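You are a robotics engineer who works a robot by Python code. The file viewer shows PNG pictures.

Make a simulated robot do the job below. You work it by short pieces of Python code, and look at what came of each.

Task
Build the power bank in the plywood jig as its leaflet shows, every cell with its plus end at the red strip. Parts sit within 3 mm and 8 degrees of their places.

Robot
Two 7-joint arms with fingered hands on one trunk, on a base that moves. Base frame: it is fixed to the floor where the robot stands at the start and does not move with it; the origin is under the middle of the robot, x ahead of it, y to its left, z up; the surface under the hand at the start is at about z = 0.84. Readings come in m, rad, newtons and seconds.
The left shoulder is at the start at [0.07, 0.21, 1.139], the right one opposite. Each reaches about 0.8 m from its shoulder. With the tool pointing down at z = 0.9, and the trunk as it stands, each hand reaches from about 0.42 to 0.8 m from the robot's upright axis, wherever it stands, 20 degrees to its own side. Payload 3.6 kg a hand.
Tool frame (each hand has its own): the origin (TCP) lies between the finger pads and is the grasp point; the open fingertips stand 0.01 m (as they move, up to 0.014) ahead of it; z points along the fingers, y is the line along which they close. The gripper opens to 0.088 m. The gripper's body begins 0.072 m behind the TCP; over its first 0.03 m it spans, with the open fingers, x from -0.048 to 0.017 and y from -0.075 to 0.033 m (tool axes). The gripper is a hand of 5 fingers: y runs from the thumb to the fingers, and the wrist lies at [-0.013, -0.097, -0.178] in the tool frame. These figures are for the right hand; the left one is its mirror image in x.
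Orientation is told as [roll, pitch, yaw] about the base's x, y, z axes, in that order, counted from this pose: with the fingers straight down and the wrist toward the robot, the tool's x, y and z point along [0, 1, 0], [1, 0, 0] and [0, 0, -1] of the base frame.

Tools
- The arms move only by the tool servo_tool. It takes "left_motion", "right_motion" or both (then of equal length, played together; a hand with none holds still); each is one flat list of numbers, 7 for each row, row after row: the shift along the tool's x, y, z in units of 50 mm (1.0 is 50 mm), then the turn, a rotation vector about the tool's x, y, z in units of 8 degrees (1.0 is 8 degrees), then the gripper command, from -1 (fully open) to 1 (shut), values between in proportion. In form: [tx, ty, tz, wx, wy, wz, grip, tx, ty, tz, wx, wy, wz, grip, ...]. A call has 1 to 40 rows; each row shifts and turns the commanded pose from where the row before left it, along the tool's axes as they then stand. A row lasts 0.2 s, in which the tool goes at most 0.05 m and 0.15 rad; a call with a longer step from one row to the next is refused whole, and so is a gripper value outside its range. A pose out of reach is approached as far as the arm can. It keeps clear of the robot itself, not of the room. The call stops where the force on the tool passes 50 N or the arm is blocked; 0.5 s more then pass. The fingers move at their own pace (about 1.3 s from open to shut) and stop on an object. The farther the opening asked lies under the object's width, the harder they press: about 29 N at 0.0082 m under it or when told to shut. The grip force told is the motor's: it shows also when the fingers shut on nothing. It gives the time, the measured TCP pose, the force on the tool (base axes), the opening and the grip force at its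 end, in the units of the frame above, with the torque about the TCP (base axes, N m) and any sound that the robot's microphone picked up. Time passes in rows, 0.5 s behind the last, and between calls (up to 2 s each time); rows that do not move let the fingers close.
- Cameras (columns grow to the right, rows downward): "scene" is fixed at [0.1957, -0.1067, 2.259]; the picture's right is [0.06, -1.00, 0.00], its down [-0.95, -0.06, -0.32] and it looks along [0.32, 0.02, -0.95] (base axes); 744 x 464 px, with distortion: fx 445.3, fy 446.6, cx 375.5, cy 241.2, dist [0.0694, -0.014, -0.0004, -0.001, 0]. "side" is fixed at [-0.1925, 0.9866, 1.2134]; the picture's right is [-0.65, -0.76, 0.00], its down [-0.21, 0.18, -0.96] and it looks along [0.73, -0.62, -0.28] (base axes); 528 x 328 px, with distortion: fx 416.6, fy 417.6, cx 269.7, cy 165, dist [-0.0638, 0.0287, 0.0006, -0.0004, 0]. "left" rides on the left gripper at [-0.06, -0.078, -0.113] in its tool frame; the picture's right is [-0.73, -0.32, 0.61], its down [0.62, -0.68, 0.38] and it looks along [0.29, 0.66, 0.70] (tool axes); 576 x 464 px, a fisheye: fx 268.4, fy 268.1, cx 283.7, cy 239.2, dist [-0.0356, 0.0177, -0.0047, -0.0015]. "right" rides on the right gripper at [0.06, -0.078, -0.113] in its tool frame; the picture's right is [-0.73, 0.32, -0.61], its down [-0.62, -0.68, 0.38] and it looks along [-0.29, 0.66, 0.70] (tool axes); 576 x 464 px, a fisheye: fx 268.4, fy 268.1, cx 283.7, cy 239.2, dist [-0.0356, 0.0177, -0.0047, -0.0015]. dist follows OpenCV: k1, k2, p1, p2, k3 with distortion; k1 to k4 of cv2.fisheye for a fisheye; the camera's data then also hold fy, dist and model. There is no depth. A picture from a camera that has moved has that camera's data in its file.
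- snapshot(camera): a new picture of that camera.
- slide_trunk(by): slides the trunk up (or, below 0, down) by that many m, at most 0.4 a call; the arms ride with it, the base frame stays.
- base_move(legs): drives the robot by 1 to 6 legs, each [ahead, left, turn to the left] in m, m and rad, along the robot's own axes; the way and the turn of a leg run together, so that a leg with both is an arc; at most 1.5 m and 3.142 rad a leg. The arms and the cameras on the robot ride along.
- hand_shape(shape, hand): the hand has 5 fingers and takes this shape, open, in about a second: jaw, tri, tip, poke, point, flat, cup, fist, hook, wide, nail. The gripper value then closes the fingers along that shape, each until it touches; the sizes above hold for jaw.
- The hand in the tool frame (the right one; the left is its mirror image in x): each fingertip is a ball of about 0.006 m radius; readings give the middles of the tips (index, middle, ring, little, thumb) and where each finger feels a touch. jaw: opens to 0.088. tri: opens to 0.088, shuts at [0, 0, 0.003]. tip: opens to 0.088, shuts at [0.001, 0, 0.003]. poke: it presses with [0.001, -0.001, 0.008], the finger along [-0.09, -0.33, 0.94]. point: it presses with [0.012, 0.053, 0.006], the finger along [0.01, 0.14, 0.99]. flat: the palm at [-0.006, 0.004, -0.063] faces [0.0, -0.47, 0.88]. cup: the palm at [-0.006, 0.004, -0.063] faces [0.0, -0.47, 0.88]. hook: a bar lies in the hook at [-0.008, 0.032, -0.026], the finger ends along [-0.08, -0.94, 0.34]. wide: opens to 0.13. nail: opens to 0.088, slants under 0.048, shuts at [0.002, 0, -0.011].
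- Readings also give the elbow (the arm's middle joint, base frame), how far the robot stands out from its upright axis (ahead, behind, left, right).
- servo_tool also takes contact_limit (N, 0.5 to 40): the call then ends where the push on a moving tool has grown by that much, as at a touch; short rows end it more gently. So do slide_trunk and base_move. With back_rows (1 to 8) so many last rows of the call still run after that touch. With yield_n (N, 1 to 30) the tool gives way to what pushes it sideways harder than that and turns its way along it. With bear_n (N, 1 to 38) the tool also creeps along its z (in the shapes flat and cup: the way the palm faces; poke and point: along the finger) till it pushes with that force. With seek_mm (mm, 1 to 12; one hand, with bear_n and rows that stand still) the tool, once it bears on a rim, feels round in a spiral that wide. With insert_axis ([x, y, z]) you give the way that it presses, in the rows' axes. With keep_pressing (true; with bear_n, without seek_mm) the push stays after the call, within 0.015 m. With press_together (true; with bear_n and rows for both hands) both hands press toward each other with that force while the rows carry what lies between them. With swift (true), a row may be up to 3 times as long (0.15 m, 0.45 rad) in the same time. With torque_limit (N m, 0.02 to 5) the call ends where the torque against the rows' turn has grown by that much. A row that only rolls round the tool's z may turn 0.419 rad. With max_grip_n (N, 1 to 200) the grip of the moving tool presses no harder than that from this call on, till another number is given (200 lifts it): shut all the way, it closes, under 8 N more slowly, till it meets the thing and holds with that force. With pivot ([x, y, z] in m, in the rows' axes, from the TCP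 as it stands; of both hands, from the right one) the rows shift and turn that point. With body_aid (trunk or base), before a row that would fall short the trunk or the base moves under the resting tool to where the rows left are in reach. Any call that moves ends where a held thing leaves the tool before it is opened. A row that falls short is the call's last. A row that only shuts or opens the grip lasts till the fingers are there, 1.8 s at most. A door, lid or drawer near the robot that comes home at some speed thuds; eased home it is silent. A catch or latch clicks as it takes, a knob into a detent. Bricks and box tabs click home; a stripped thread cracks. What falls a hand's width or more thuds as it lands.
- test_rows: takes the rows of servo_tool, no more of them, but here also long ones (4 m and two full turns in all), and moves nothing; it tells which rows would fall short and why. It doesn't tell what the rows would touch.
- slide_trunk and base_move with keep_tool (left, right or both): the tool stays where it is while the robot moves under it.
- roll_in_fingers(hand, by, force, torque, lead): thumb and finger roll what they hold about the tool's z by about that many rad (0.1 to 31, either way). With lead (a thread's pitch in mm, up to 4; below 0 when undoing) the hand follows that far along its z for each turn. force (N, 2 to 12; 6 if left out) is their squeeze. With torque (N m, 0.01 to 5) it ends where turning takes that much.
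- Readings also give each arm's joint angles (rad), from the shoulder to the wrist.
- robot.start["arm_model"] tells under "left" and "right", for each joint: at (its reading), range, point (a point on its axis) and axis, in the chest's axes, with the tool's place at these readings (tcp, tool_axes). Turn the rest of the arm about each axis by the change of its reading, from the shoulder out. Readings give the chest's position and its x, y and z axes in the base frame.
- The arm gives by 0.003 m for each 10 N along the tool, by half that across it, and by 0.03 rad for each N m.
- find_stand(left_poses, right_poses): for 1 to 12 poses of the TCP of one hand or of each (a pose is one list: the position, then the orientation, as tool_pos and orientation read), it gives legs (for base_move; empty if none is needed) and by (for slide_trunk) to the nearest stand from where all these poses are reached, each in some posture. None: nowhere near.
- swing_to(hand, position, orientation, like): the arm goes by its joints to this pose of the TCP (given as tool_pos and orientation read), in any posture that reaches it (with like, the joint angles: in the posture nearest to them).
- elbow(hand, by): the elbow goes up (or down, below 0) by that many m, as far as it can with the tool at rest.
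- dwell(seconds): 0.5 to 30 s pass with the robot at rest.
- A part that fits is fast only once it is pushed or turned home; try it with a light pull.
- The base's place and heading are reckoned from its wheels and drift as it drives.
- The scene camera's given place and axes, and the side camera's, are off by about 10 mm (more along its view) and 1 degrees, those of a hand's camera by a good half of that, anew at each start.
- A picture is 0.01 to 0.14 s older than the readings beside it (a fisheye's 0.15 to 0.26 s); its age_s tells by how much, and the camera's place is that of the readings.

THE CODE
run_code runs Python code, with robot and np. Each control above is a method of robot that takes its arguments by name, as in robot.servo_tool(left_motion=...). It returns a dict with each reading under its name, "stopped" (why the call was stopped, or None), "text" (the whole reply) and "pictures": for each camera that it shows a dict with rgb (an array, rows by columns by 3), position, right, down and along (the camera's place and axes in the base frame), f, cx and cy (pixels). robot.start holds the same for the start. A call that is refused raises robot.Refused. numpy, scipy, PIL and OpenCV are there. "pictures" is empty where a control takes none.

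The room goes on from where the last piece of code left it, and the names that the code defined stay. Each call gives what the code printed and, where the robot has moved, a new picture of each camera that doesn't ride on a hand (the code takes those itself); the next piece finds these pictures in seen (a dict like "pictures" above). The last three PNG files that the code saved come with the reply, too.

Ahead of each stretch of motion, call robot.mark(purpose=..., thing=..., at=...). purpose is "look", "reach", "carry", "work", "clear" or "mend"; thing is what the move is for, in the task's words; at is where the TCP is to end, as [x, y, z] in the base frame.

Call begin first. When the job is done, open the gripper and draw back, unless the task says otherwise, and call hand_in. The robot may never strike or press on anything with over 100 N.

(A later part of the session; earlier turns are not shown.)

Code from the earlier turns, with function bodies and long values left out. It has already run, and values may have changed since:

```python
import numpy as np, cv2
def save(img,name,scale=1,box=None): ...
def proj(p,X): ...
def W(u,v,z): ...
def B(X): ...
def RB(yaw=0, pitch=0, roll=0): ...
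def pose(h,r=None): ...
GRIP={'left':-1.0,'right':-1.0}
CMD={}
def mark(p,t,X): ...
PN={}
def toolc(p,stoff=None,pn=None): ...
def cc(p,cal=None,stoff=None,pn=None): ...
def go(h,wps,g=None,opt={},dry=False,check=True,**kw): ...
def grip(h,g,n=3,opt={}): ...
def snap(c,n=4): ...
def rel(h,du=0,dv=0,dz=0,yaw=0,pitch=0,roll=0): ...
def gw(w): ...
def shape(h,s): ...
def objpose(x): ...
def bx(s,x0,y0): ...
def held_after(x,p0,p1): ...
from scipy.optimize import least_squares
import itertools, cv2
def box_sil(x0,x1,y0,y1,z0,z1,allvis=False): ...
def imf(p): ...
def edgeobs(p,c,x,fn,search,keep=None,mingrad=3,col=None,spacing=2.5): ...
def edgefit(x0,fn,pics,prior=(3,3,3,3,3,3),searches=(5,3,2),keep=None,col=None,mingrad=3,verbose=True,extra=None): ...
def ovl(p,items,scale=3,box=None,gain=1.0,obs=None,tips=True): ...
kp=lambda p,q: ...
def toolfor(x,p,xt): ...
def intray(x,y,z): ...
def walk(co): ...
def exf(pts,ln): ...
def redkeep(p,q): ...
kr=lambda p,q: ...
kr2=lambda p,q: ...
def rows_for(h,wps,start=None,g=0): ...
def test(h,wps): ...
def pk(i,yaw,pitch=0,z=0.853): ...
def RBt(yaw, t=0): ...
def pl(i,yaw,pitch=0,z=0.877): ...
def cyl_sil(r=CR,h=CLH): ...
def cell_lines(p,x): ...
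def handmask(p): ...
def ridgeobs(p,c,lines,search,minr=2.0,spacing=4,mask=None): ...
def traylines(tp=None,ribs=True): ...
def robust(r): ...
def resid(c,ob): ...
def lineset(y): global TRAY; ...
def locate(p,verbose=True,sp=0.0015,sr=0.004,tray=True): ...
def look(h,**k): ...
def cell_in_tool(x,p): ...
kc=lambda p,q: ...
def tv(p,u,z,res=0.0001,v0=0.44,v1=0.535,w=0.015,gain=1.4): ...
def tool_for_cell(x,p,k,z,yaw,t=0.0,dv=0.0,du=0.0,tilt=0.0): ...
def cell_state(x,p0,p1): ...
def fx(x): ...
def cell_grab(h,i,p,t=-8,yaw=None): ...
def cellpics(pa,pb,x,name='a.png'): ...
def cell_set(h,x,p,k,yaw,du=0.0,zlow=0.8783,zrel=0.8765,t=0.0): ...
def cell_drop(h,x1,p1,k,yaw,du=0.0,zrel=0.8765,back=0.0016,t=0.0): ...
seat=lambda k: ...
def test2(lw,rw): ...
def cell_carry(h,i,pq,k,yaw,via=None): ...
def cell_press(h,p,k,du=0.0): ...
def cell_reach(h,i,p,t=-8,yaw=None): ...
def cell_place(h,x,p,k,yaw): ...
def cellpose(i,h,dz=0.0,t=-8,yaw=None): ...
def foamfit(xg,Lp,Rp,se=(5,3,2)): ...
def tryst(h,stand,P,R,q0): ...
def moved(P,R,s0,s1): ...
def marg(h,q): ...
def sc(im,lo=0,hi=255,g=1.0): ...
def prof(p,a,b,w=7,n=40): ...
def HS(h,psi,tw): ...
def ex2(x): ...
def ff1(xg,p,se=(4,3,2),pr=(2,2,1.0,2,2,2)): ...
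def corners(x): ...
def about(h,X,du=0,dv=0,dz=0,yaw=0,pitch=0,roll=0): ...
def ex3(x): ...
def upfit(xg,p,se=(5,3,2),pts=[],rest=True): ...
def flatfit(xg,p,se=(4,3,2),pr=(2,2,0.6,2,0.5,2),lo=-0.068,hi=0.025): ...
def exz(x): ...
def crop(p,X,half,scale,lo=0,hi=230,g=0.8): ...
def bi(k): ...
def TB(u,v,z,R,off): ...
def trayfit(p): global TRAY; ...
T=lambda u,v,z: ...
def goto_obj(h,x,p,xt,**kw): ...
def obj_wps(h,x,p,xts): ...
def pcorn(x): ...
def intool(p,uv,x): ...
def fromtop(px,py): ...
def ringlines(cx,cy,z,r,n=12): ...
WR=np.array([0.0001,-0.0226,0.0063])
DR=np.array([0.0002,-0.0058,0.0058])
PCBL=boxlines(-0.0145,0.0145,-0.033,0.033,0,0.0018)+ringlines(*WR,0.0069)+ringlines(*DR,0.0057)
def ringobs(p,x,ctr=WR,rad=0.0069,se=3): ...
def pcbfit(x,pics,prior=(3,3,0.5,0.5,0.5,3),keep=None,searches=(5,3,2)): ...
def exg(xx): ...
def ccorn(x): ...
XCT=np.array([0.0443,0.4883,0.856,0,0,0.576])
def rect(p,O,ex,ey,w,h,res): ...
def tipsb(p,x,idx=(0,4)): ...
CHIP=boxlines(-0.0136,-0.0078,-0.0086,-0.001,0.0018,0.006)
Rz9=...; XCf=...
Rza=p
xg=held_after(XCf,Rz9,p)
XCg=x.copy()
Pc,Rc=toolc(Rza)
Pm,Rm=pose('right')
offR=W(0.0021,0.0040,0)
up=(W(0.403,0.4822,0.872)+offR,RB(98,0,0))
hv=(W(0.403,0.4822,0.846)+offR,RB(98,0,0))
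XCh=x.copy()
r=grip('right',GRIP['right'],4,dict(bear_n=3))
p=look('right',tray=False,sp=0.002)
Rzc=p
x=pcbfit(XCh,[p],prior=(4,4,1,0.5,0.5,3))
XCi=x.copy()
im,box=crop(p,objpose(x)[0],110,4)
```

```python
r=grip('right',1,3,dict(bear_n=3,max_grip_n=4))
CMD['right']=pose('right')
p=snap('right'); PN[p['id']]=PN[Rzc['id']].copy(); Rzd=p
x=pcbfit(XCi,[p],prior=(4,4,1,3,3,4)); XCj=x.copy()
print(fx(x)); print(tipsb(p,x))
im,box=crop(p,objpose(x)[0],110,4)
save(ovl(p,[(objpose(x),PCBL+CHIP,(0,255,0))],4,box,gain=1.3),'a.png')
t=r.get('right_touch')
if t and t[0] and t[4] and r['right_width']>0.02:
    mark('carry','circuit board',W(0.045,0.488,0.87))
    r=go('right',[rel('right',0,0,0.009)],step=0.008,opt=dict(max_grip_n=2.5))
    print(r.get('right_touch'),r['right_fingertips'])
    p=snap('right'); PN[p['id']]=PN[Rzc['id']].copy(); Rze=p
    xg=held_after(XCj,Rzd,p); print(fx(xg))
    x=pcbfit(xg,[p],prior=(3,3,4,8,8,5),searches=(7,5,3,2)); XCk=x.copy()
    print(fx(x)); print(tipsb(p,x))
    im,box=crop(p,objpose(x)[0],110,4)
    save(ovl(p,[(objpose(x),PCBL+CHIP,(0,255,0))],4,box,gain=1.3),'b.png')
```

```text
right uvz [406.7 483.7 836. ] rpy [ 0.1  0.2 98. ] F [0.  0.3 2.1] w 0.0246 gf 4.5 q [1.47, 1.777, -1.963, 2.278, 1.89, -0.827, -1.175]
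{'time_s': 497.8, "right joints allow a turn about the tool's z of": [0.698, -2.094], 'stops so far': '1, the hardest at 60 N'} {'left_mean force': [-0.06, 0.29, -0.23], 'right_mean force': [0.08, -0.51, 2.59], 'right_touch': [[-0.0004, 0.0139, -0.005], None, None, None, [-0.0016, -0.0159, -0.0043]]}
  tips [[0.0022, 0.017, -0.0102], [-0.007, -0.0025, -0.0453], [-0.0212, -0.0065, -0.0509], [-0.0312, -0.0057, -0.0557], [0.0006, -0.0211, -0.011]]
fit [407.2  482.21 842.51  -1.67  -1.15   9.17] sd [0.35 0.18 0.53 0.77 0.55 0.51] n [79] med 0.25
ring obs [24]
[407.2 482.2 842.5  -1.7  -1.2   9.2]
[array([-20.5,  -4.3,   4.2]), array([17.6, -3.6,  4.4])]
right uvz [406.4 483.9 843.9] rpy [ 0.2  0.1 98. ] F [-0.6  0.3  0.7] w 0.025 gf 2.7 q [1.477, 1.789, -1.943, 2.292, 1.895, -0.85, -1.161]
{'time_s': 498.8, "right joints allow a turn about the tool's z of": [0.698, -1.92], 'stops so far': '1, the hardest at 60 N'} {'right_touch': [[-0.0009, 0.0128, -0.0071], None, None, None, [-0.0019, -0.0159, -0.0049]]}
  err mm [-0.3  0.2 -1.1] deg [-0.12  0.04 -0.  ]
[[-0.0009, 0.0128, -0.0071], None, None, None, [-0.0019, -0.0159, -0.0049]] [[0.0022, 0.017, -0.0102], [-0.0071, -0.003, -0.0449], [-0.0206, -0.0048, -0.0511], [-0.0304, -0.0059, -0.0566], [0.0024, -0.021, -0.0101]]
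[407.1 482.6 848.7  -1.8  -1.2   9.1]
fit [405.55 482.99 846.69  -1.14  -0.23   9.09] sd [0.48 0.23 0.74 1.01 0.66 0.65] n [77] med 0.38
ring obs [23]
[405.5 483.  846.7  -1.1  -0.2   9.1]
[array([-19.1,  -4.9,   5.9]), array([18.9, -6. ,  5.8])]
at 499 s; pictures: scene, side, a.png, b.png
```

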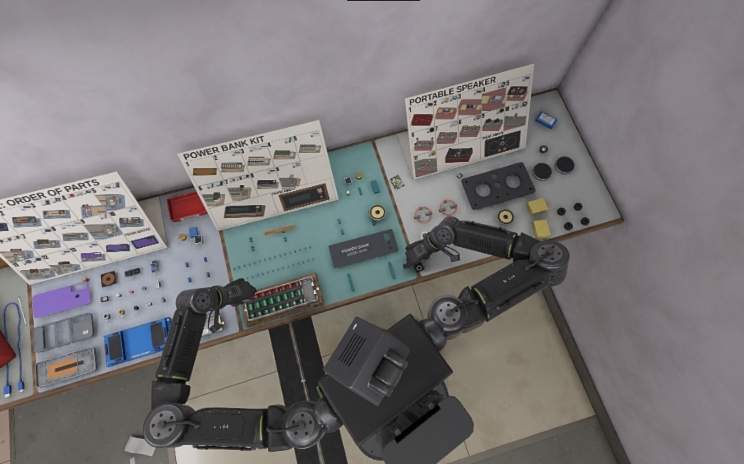

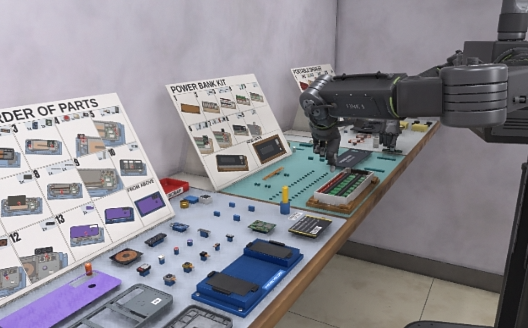

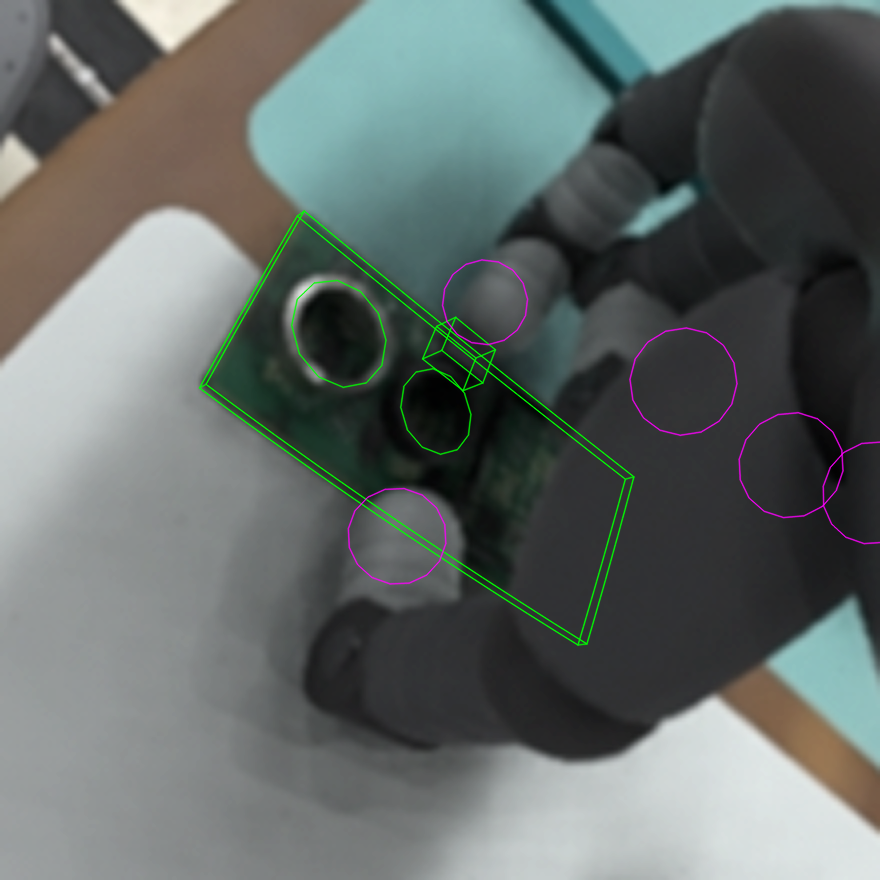

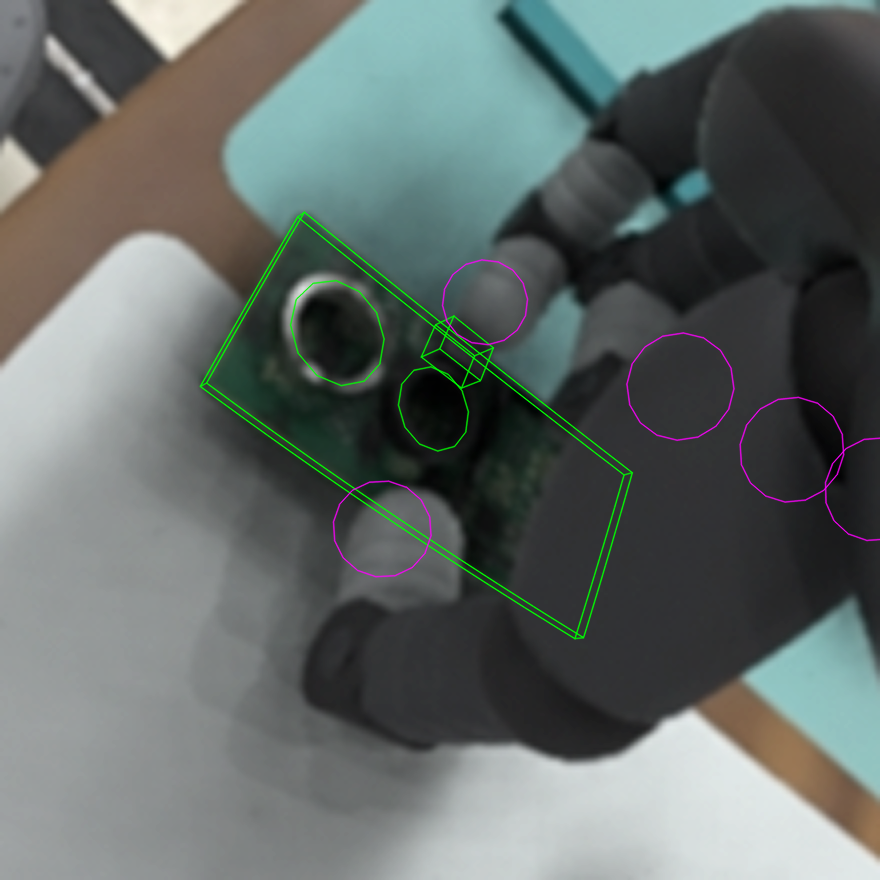

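```python
p=snap('right'); PN[p['id']]=PN[Rzc['id']].copy(); Rzf=p
def imshift(pa,pb,X,half=14):
    c=np.round(np.ravel(proj(cc(pa),X))).astype(int)
    a=imf(pa).mean(2).astype(np.float32)[c[1]-half:c[1]+half,c[0]-half:c[0]+half]
    b=imf(pb).mean(2).astype(np.float32)[c[1]-half-8:c[1]+half+8,c[0]-half-8:c[0]+half+8]
    rr=cv2.matchTemplate(b,a,cv2.TM_CCOEFF_NORMED);j,i=np.unravel_index(rr.argmax(),rr.shape)
    if min(i,j)==0 or max(i,j)==16: return np.array([i-8,j-8,rr[j,i]])
    dx=0.5*(rr[j,i-1]-rr[j,i+1])/(rr[j,i-1]-2*rr[j,i]+rr[j,i+1]);dy=0.5*(rr[j-1,i]-rr[j+1,i])/(rr[j-1,i]-2*rr[j,i]+rr[j+1,i])
    return np.round([i+dx-8,j+dy-8,rr[j,i]],2)
O,Ro=objpose(XCj); Xw=O+Ro@WR
s1=imshift(Rzd,Rze,Xw); s2=imshift(Rzd,Rzf,Xw); print(s1,s2,Rze['t'],Rzf['t'])
xh=held_after(XCj,Rzd,Rzf)
wps=obj_wps('right',xh,Rzf,[[0.385,0.484,0.865,0,0,8],[0.130,0.488,0.886,0,0,1.5],[0.0448,0.4883,0.883,0,0,0.6]])
if np.hypot(*(s2-s1)[:2])<0.8:
    r=go('right',wps,step=0.035,blend=0.03,hold=1)
    print(r.get('right_touch'))
    p=look('right',sp=0.002); Rzg=p
    print(imshift(Rzd,Rzg,Xw))
    xg=held_after(XCj,Rzd,p); print(fx(xg))
    x=pcbfit(xg,[p],prior=(2,2,2,5,5,3),searches=(4,3,2)); XCl=x.copy()
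    print(fx(x)); print(tipsb(p,x))
    im,box=crop(p,objpose(x)[0],110,4)
    save(ovl(p,[(objpose(x),PCBL+CHIP,(0,255,0))],4,box,gain=1.3),'b.png')
```

```text
[-0.3  -0.12  0.96] [-0.3  -0.12  0.96] 498.8 498.8
   (array([384.1, 485.5, 860.2]), array([96.97, -1.13, -1.51]))
   (array([128.8, 489.9, 881.2]), array([90.47, -1.13, -1.51]))
   (array([ 43.5, 490.3, 878.2]), array([89.57, -1.13, -1.51]))
right uvz [ 42.  489.6 879.1] rpy [-2.1 -1.4 89.5] F [ 0.3 -0.3 -0.3] w 0.025 gf 2.4 q [1.456, 0.546, -1.728, 2.093, 1.054, -0.826, 0.469]
{'time_s': 502.6, "right joints allow a turn about the tool's z of": [2.618, -2.443], 'stops so far': '1, the hardest at 60 N'} {'right_touch': [[-0.0013, 0.0128, -0.0069], None, None, None, [-0.002, -0.0175, -0.0043]]}
  err mm [-1.6 -0.7  0.9] deg [ 0.55  0.3  -0.03]
[[-0.0013, 0.0128, -0.0069], None, None, None, [-0.002, -0.0175, -0.0043]]
no matches
right 357 pts 0 ridge 79 med 0.13 corr [-1.6 -0.6 -1.5] [-0.16 -0.05  0.03] sd [0.1 0.5 0.8] tool [ 40.6 485.7 879.3] [89.37 -1.21 -1.93]
[0.07 0.41 0.89]
[ 44.2 487.9 885.6   0.5   0.2   0.7]
fit [ 43.96 488.83 884.41   1.99   3.29  -2.11] sd [0.45 0.26 0.68 1.04 0.71 0.64] n [78] med 0.53
ring obs [21]
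[ 44.  488.8 884.4   2.    3.3  -2.1]
[array([-20.2,  -6. ,   4.5]), array([17.7, -5.2,  5.7])]
at 503 s; pictures: scene, side, b.png
```

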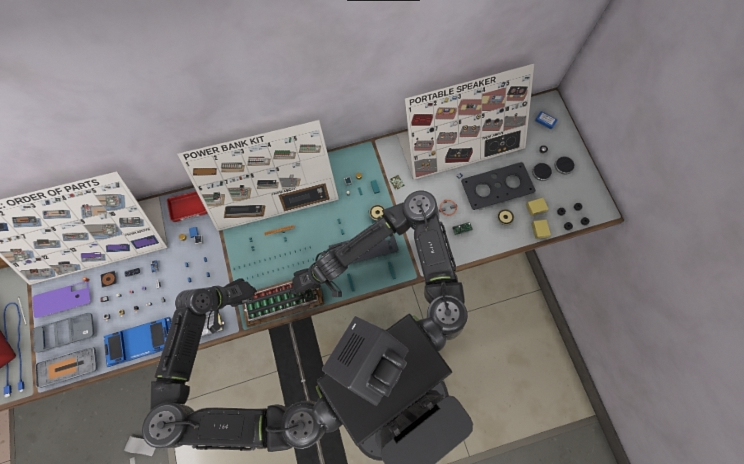

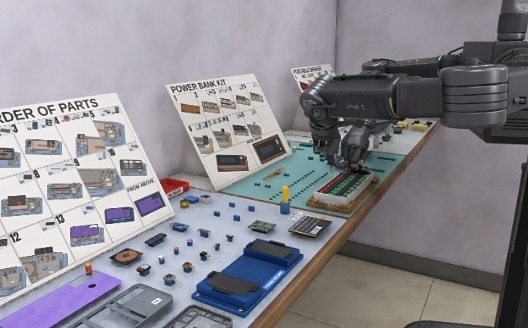

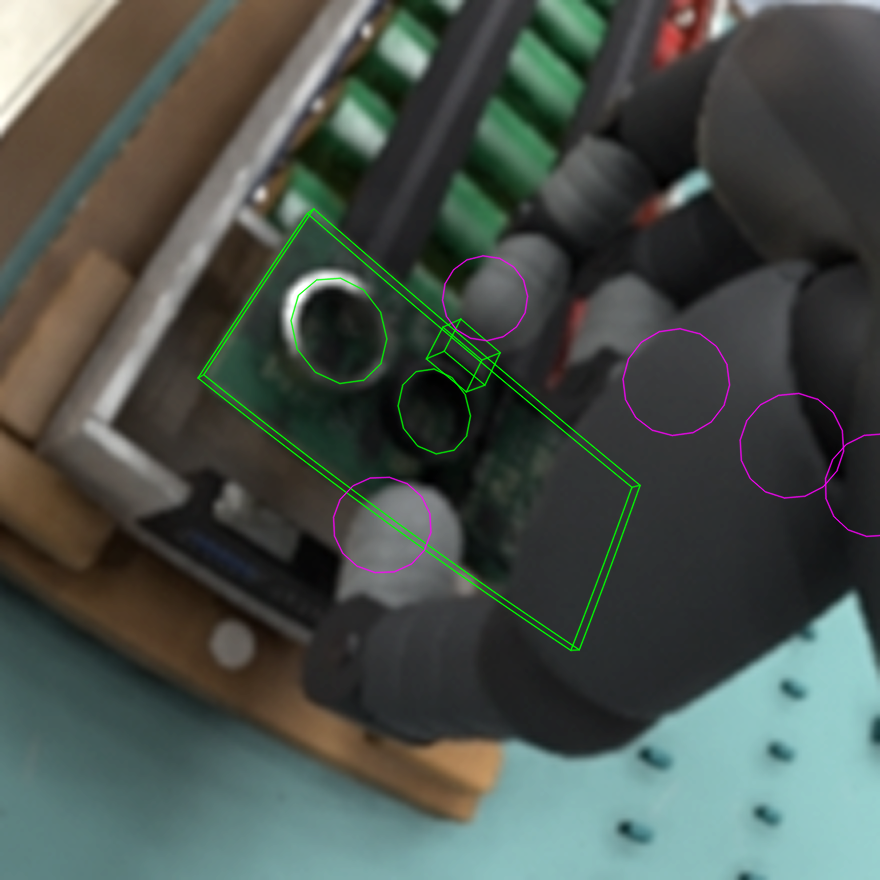

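```python
pl=look('left',sp=0.003); Lza=pl
xg=held_after(XCj,Rzd,Rzg)
O,Ro=objpose(xg)
im,box=crop(pl,O,60,8,0,200)
save(ovl(pl,[(objpose(xg),PCBL+CHIP,(0,255,0))],8,box,gain=1.3,tips=False),'a.png'); save(im,'b.png')
print(box)
```

```text
left 358 pts 24 ridge 95 med 0.17 corr [-0.6 -0.4  1.2] [ 0.14 -0.01  0.14] sd [0.1 0.1 0.4] tool [-126.9  496.9  926.9] [-75.34   0.02  -0.23]
(np.int64(235), np.int64(85), np.int64(355), np.int64(205))
at 503 s; pictures: a.png, b.png
```

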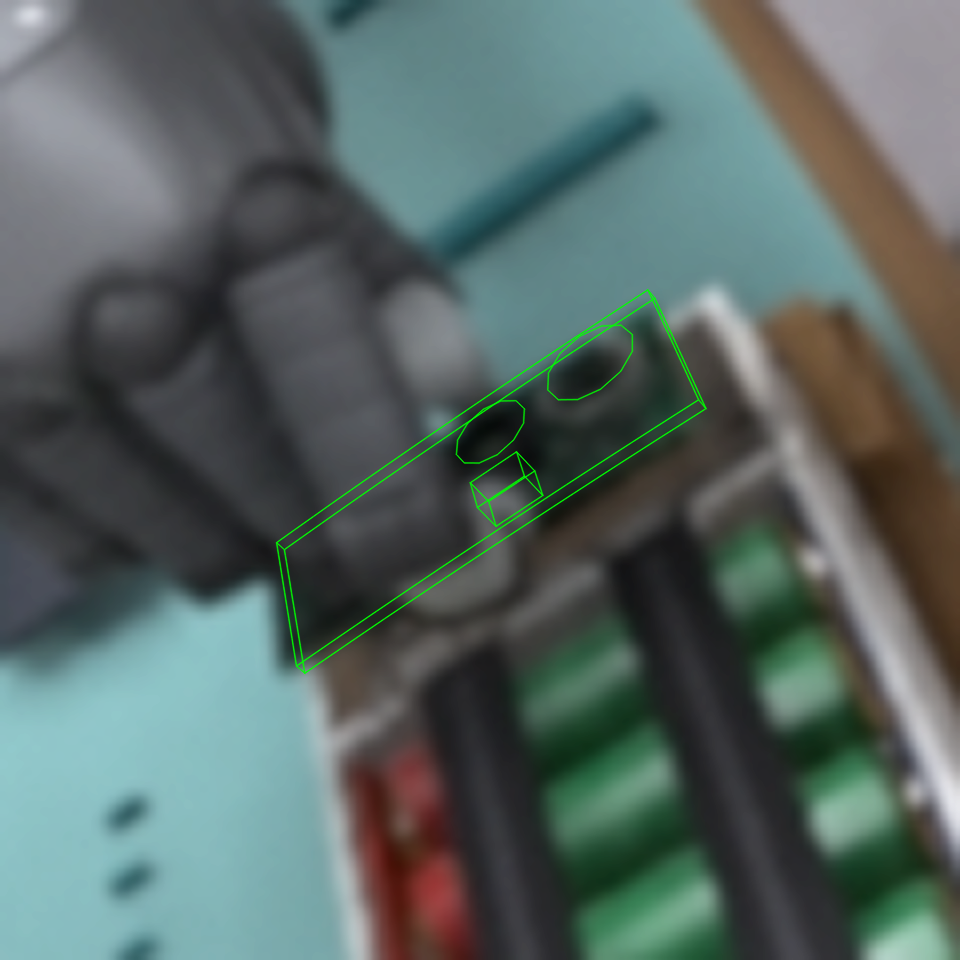

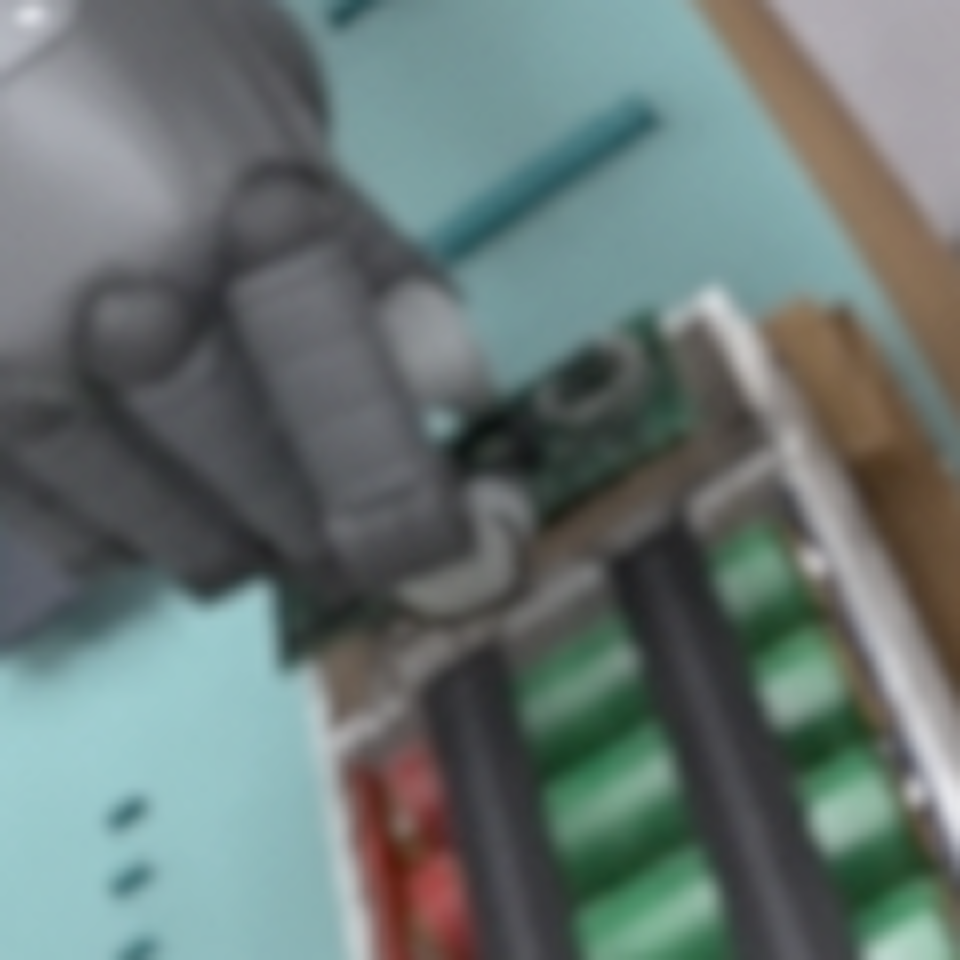

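```python
b8=bx(8,235,85)
FL,FR,RL,RR=[np.array(q) for q in [(-0.0145,-0.033,0.0009),(0.0145,-0.033,0.0018),(-0.0145,0.033,0.0009),(0.0145,0.033,0.0018)]]
O,Ro=objpose(XCj); pj=lambda q:np.ravel(proj(cc(Rzd),O+Ro@q))+np.array([0.07,0.41])
pts=[(Lza,b8(692,425),FL),(Lza,b8(652,309),FR),(Lza,b8(283,667),RL),(Lza,b8(588,381),WR)]+[(Rzg,pj(q),q) for q in (FL,FR,WR,DR,np.array([-0.0145,0.015,0.0018]))]
s=least_squares(lambda xx:np.array(list(exf(pts,[])(xx))),xg,x_scale=[1e-3]*3+[1]*3); print(fx(s.x),np.round(s.fun,1))
XCm=s.x.copy(); ccorn(XCm); ccorn(XCT)
im,box=crop(Rzg,objpose(XCm)[0],80,6,0,110)
save(im,'a.png'); save(ovl(Rzg,[(objpose(XCm),PCBL,(0,255,0))],6,box,gain=2.2,tips=False),'b.png')
im,box=crop(pl,objpose(XCm)[0],60,8,0,200)
save(ovl(pl,[(objpose(XCm),PCBL,(0,255,0))],8,box,gain=1.3,tips=False),'c.png')
```

```text
[ 43.6 488.9 884.7   2.4   1.2  -0.2] [ 3.6 -1.   0.6 -0.8  2.7  1.5  1.6 -1.6  1.7  1.8 -0.1 -0.6 -0.4  0.4  0.1  0.   2.9  0.6]
[[29.0, 456.0, 883.6], [58.0, 455.8, 883.0], [29.3, 521.9, 886.4], [58.3, 521.8, 885.8]]
[[30.1, 455.2, 856.0], [59.1, 455.4, 856.0], [29.5, 521.2, 856.0], [58.5, 521.4, 856.0]]
at 503 s; pictures: a.png, b.png, c.png
```

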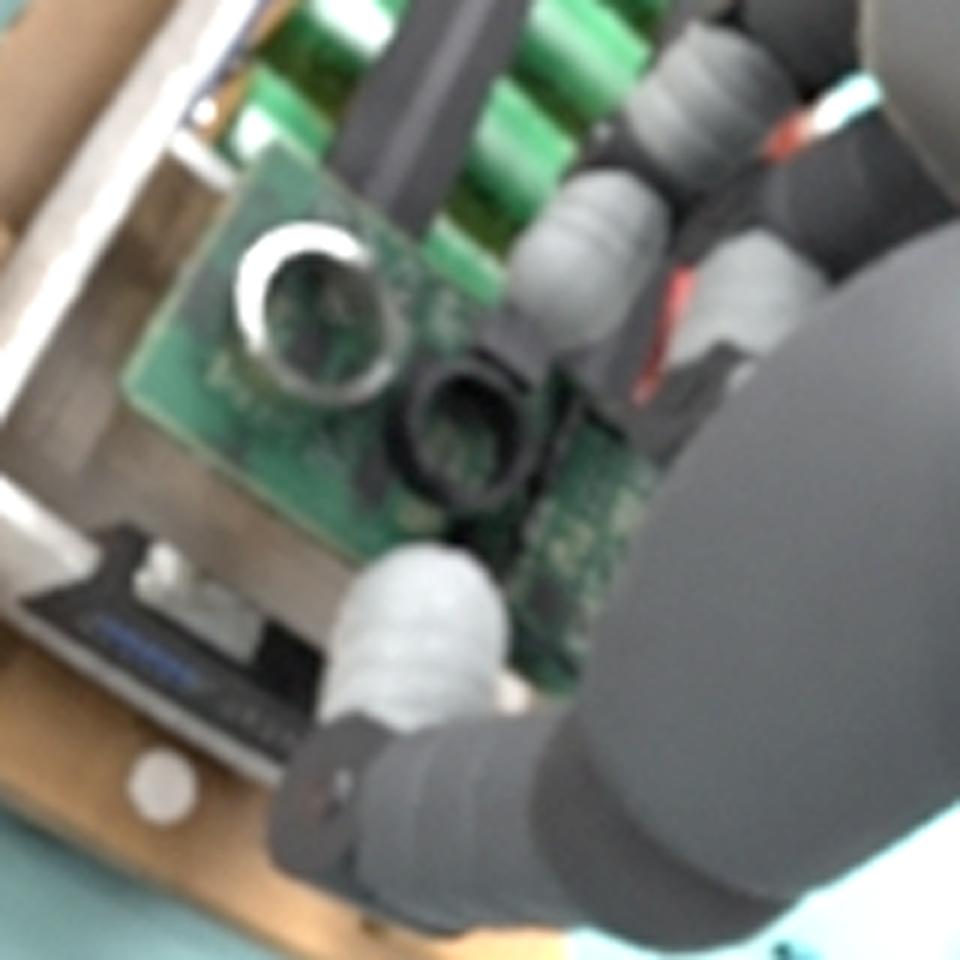

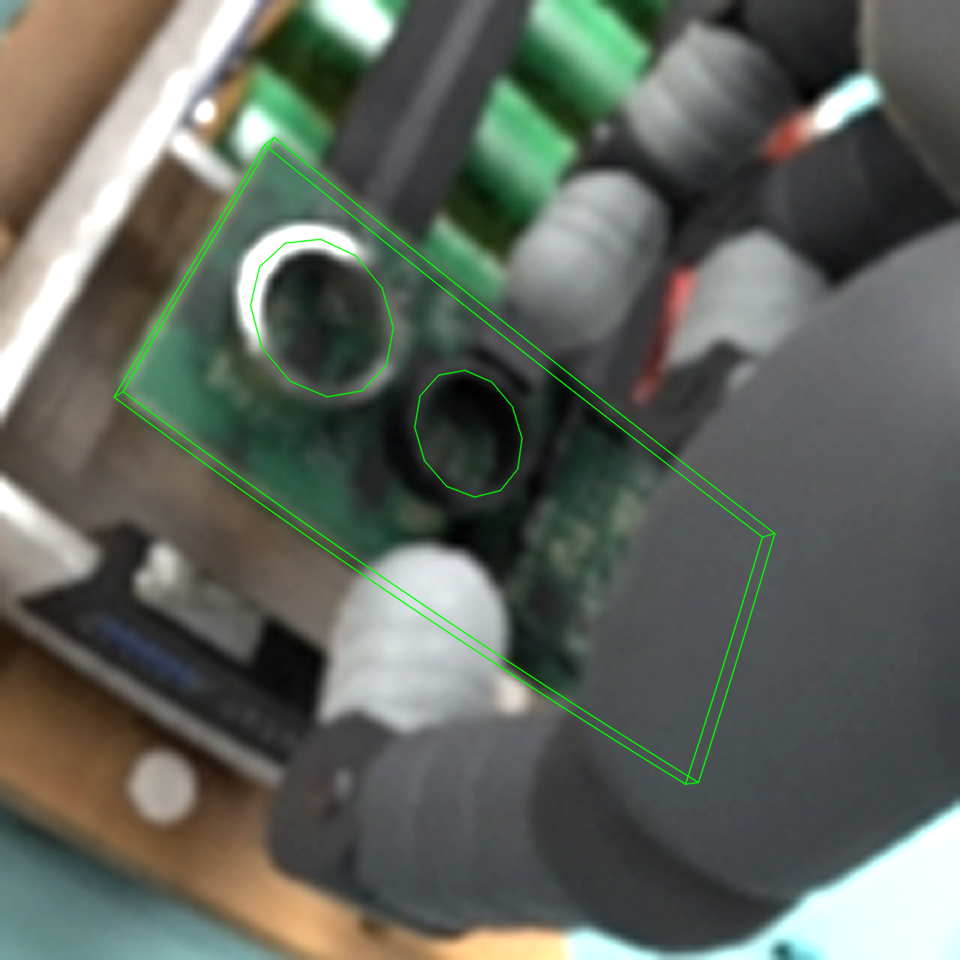

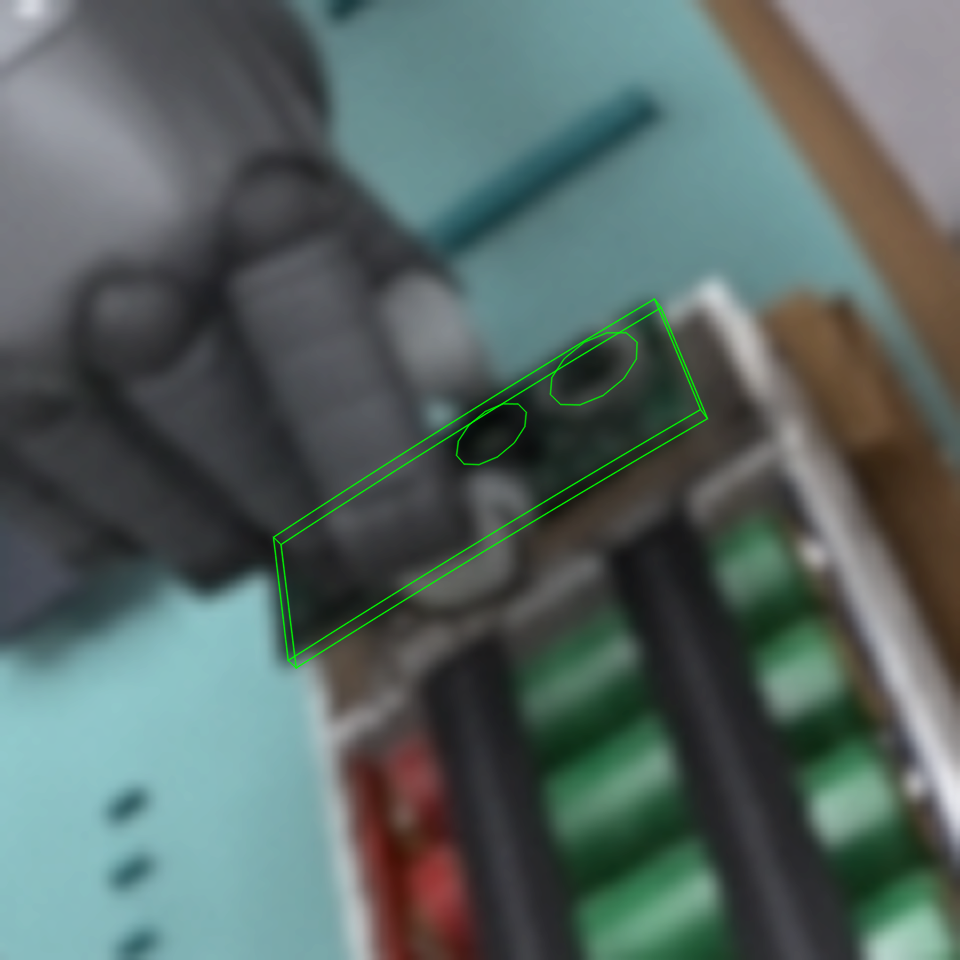

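```python
xe=XCm.copy(); xe[1]=0.4896
wp=obj_wps('right',xe,Rzg,[[0.0448,0.4884,0.8775,7,0,0.6]])
r=go('right',wp,step=0.004,hold=1)
print(r.get('right_touch'))
p=look('right',sp=0.002); Rzh=p; print(imshift(Rzd,Rzh,Xw))
pl=look('left',sp=0.003); Lzb=pl
xg=held_after(xe,Rzg,p); print(fx(xg)); ccorn(xg)
im,box=crop(p,objpose(xg)[0],80,6,0,110)
save(ovl(p,[(objpose(xg),PCBL,(0,255,0))],6,box,gain=2.2,tips=False),'b.png')
im,box=crop(pl,objpose(xg)[0],60,8,0,200); print(box); save(im,'a.png')
save(ovl(pl,[(objpose(xg),PCBL,(0,255,0))],8,box,gain=1.3,tips=False),'c.png')
```

```text
(array([ 43.3, 488.8, 871.6]), array([90.37, -0.22, -6.65]))
right uvz [ 44.4 489.8 870.8] rpy [-6.4  0.1 90.4] F [-0.   0.5 -0.2] w 0.025 gf 2.3 q [1.452, 0.524, -1.747, 2.115, 0.953, -0.878, 0.506]
{'time_s': 503.4, "right joints allow a turn about the tool's z of": [0.698, -2.618], 'stops so far': '1, the hardest at 60 N'} {'right_touch': [[-0.0009, 0.0124, -0.0072], None, None, None, [-0.0026, -0.0165, -0.0047]]}
  err mm [ 1.1  1.1 -0.8] deg [-0.29 -0.34 -0.02]
[[-0.0009, 0.0124, -0.0072], None, None, None, [-0.0026, -0.0165, -0.0047]]
no matches
right 359 pts 0 ridge 84 med 0.08 corr [-0.7 -1.3  0.7] [ 0.09  0.1  -0.18] sd [0.1 0.5 0.7] tool [ 42.4 485.9 873.5] [89.98 -0.04 -6.33]
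[0.01 0.3  0.92]
left 360 pts 24 ridge 94 med 0.17 corr [-0.8 -0.6  0.9] [ 0.15 -0.    0.14] sd [0.1 0.1 0.3] tool [-126.9  496.8  926.6] [-75.36   0.03  -0.23]
[ 45.3 489.4 879.2   6.8   0.    0.4]
[[31.0, 456.5, 875.3], [60.0, 456.7, 875.3], [30.5, 522.0, 883.1], [59.5, 522.2, 883.1]]
(np.int64(237), np.int64(88), np.int64(357), np.int64(208))
at 503 s; pictures: scene, side, b.png, a.png, c.png
```

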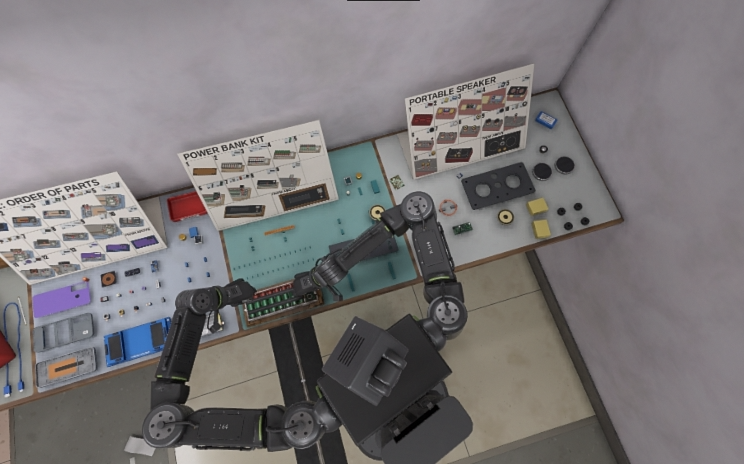

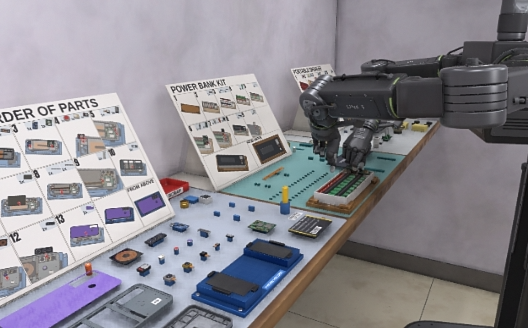

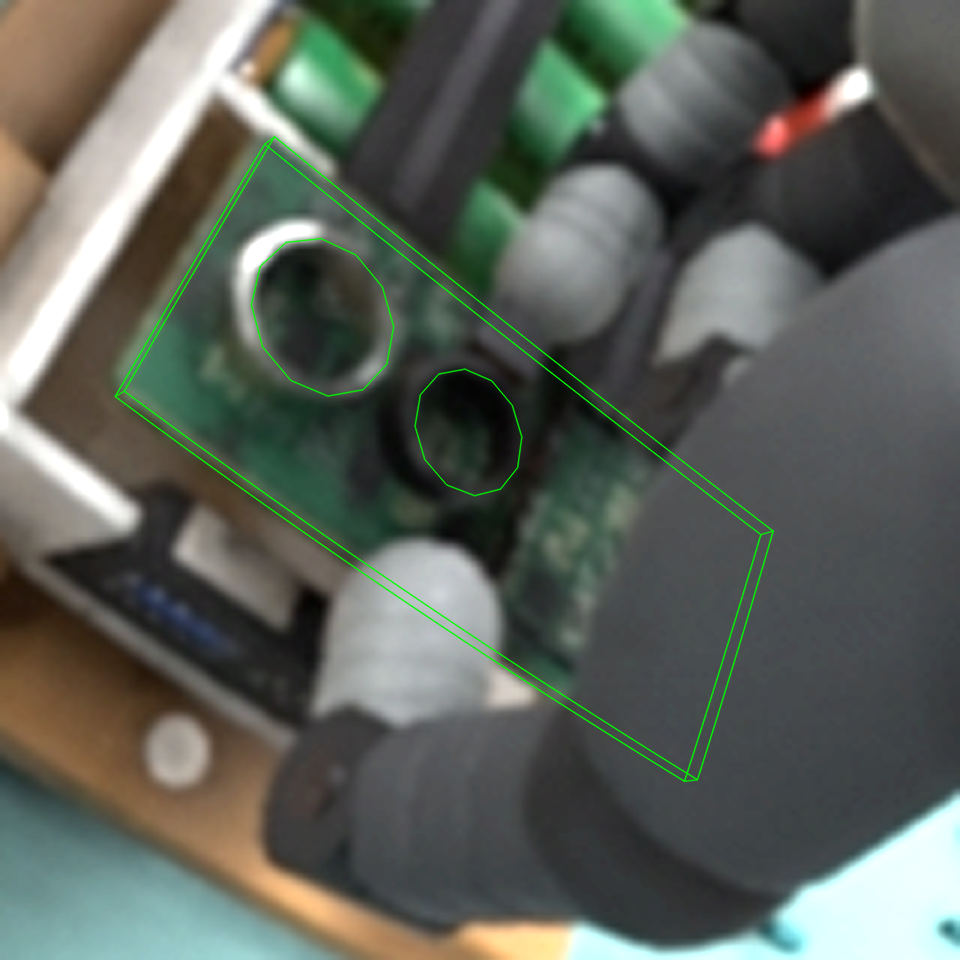

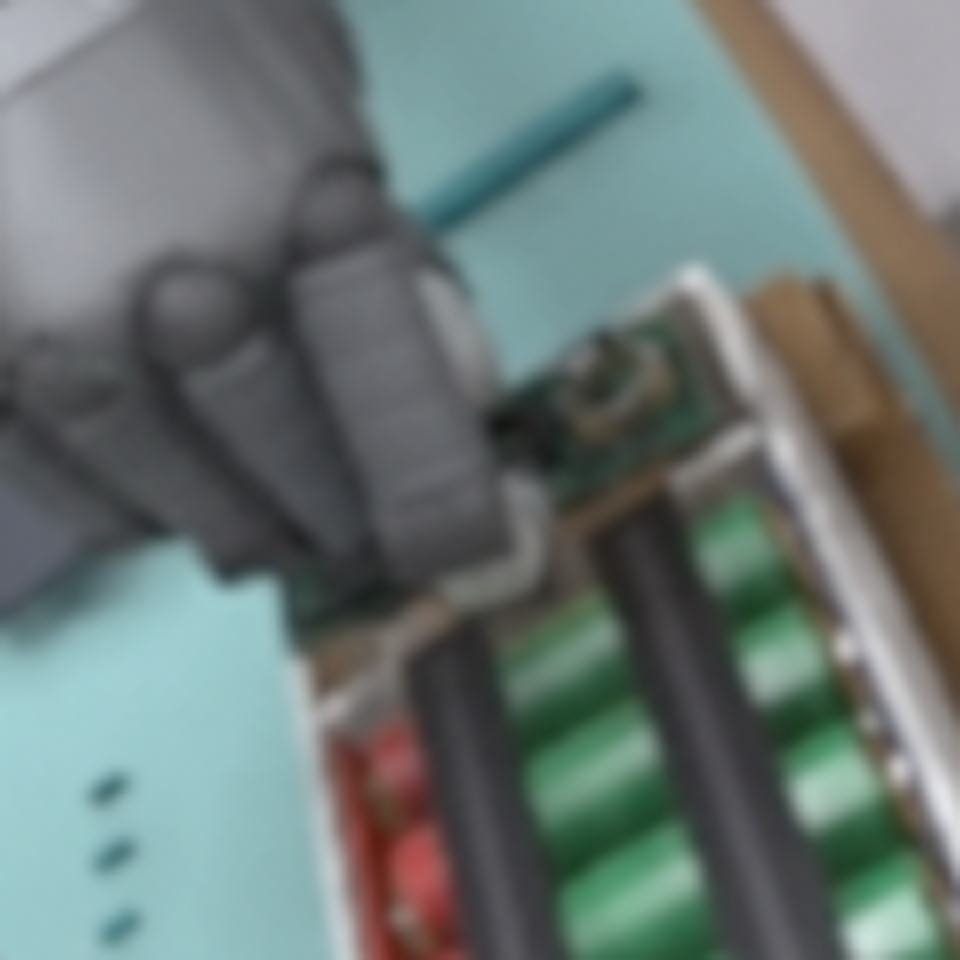

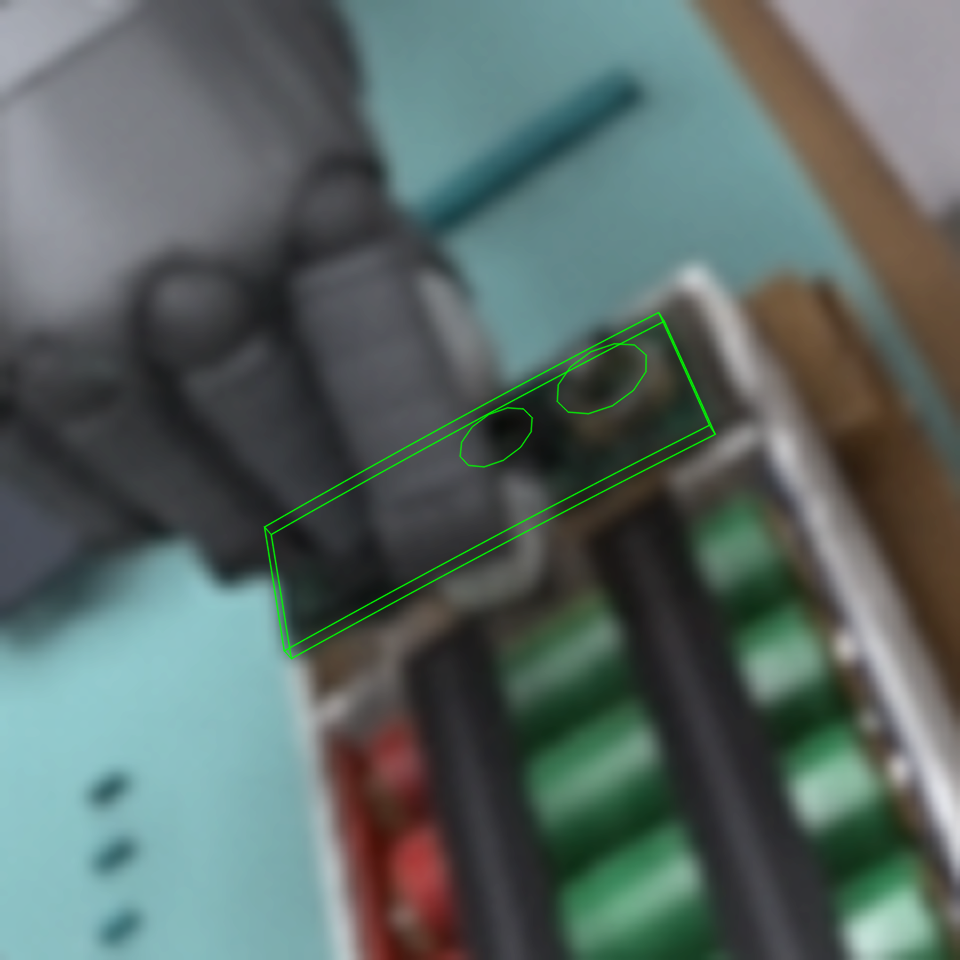

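```python
CMD['right']=pose('right')
r=go('right',[rel('right',-0.0003,-0.001,-0.0065)],step=0.002,opt=dict(contact_limit=2.5))
print(r.get('right_touch'))
p=look('right',sp=0.002); Rzi=p; print(imshift(Rzd,Rzi,Xw))
pl=look('left',sp=0.003); Lzc=pl
xg=held_after(xe,Rzg,p); print(fx(xg)); ccorn(xg)
im,box=crop(p,objpose(xg)[0],80,6,0,110)
save(ovl(p,[(objpose(xg),PCBL,(0,255,0))],6,box,gain=2.2,tips=False),'b.png')
im,box=crop(pl,objpose(xg)[0],60,8,0,200); print(box)
save(ovl(pl,[(objpose(xg),PCBL,(0,255,0))],8,box,gain=1.3,tips=False),'c.png')
```

```text
STOPPED stopped in row 5 (right hand): the force on the tool changed by as much as was asked; the commanded pose now lies on the row's line, as far along as the tool got
right uvz [ 44.  490.3 870.4] rpy [-6.4  0.  90.4] F [ 0.1 -1.2  0.3] w 0.0252 gf 2.4 q [1.445, 0.522, -1.749, 2.11, 0.946, -0.876, 0.504]
{'time_s': 504.9, "right joints allow a turn about the tool's z of": [0.698, -2.618], 'stops so far': '1, the hardest at 60 N', 'stopped in row 5 (right hand)': "the force on the tool changed by as much as was asked; the commanded pose now lies on the row's line, as far along as the tool got"} {'right_touch': [[-0.0003, 0.0126, -0.0066], None, None, None, [-0.002, -0.0169, -0.0045]]}
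  err mm [-0.2  1.5  6.1] deg [0.06 0.11 0.06]
[[-0.0003, 0.0126, -0.0066], None, None, None, [-0.002, -0.0169, -0.0045]]
right 361 pts 1 ridge 84 med 0.11 corr [-2.2 -2.2 -0.8] [ 0.06 -0.01  0.1 ] sd [0.1 0.5 0.7] tool [ 42.2 485.  868.9] [90.22  0.14 -6.4 ]
[-0.06  0.42  0.82]
left 362 pts 24 ridge 98 med 0.18 corr [-0.7 -0.5  0.8] [ 0.17 -0.02  0.15] sd [0.1 0.1 0.3] tool [-126.9  496.8  926.4] [-75.35   0.03  -0.22]
[ 45.  488.5 874.6   6.9  -0.1   0.7]
[[30.9, 455.6, 870.6], [59.9, 455.9, 870.7], [30.2, 521.1, 878.5], [59.2, 521.4, 878.6]]
(np.int64(240), np.int64(90), np.int64(360), np.int64(210))
at 505 s; pictures: scene, side, b.png, c.png
```

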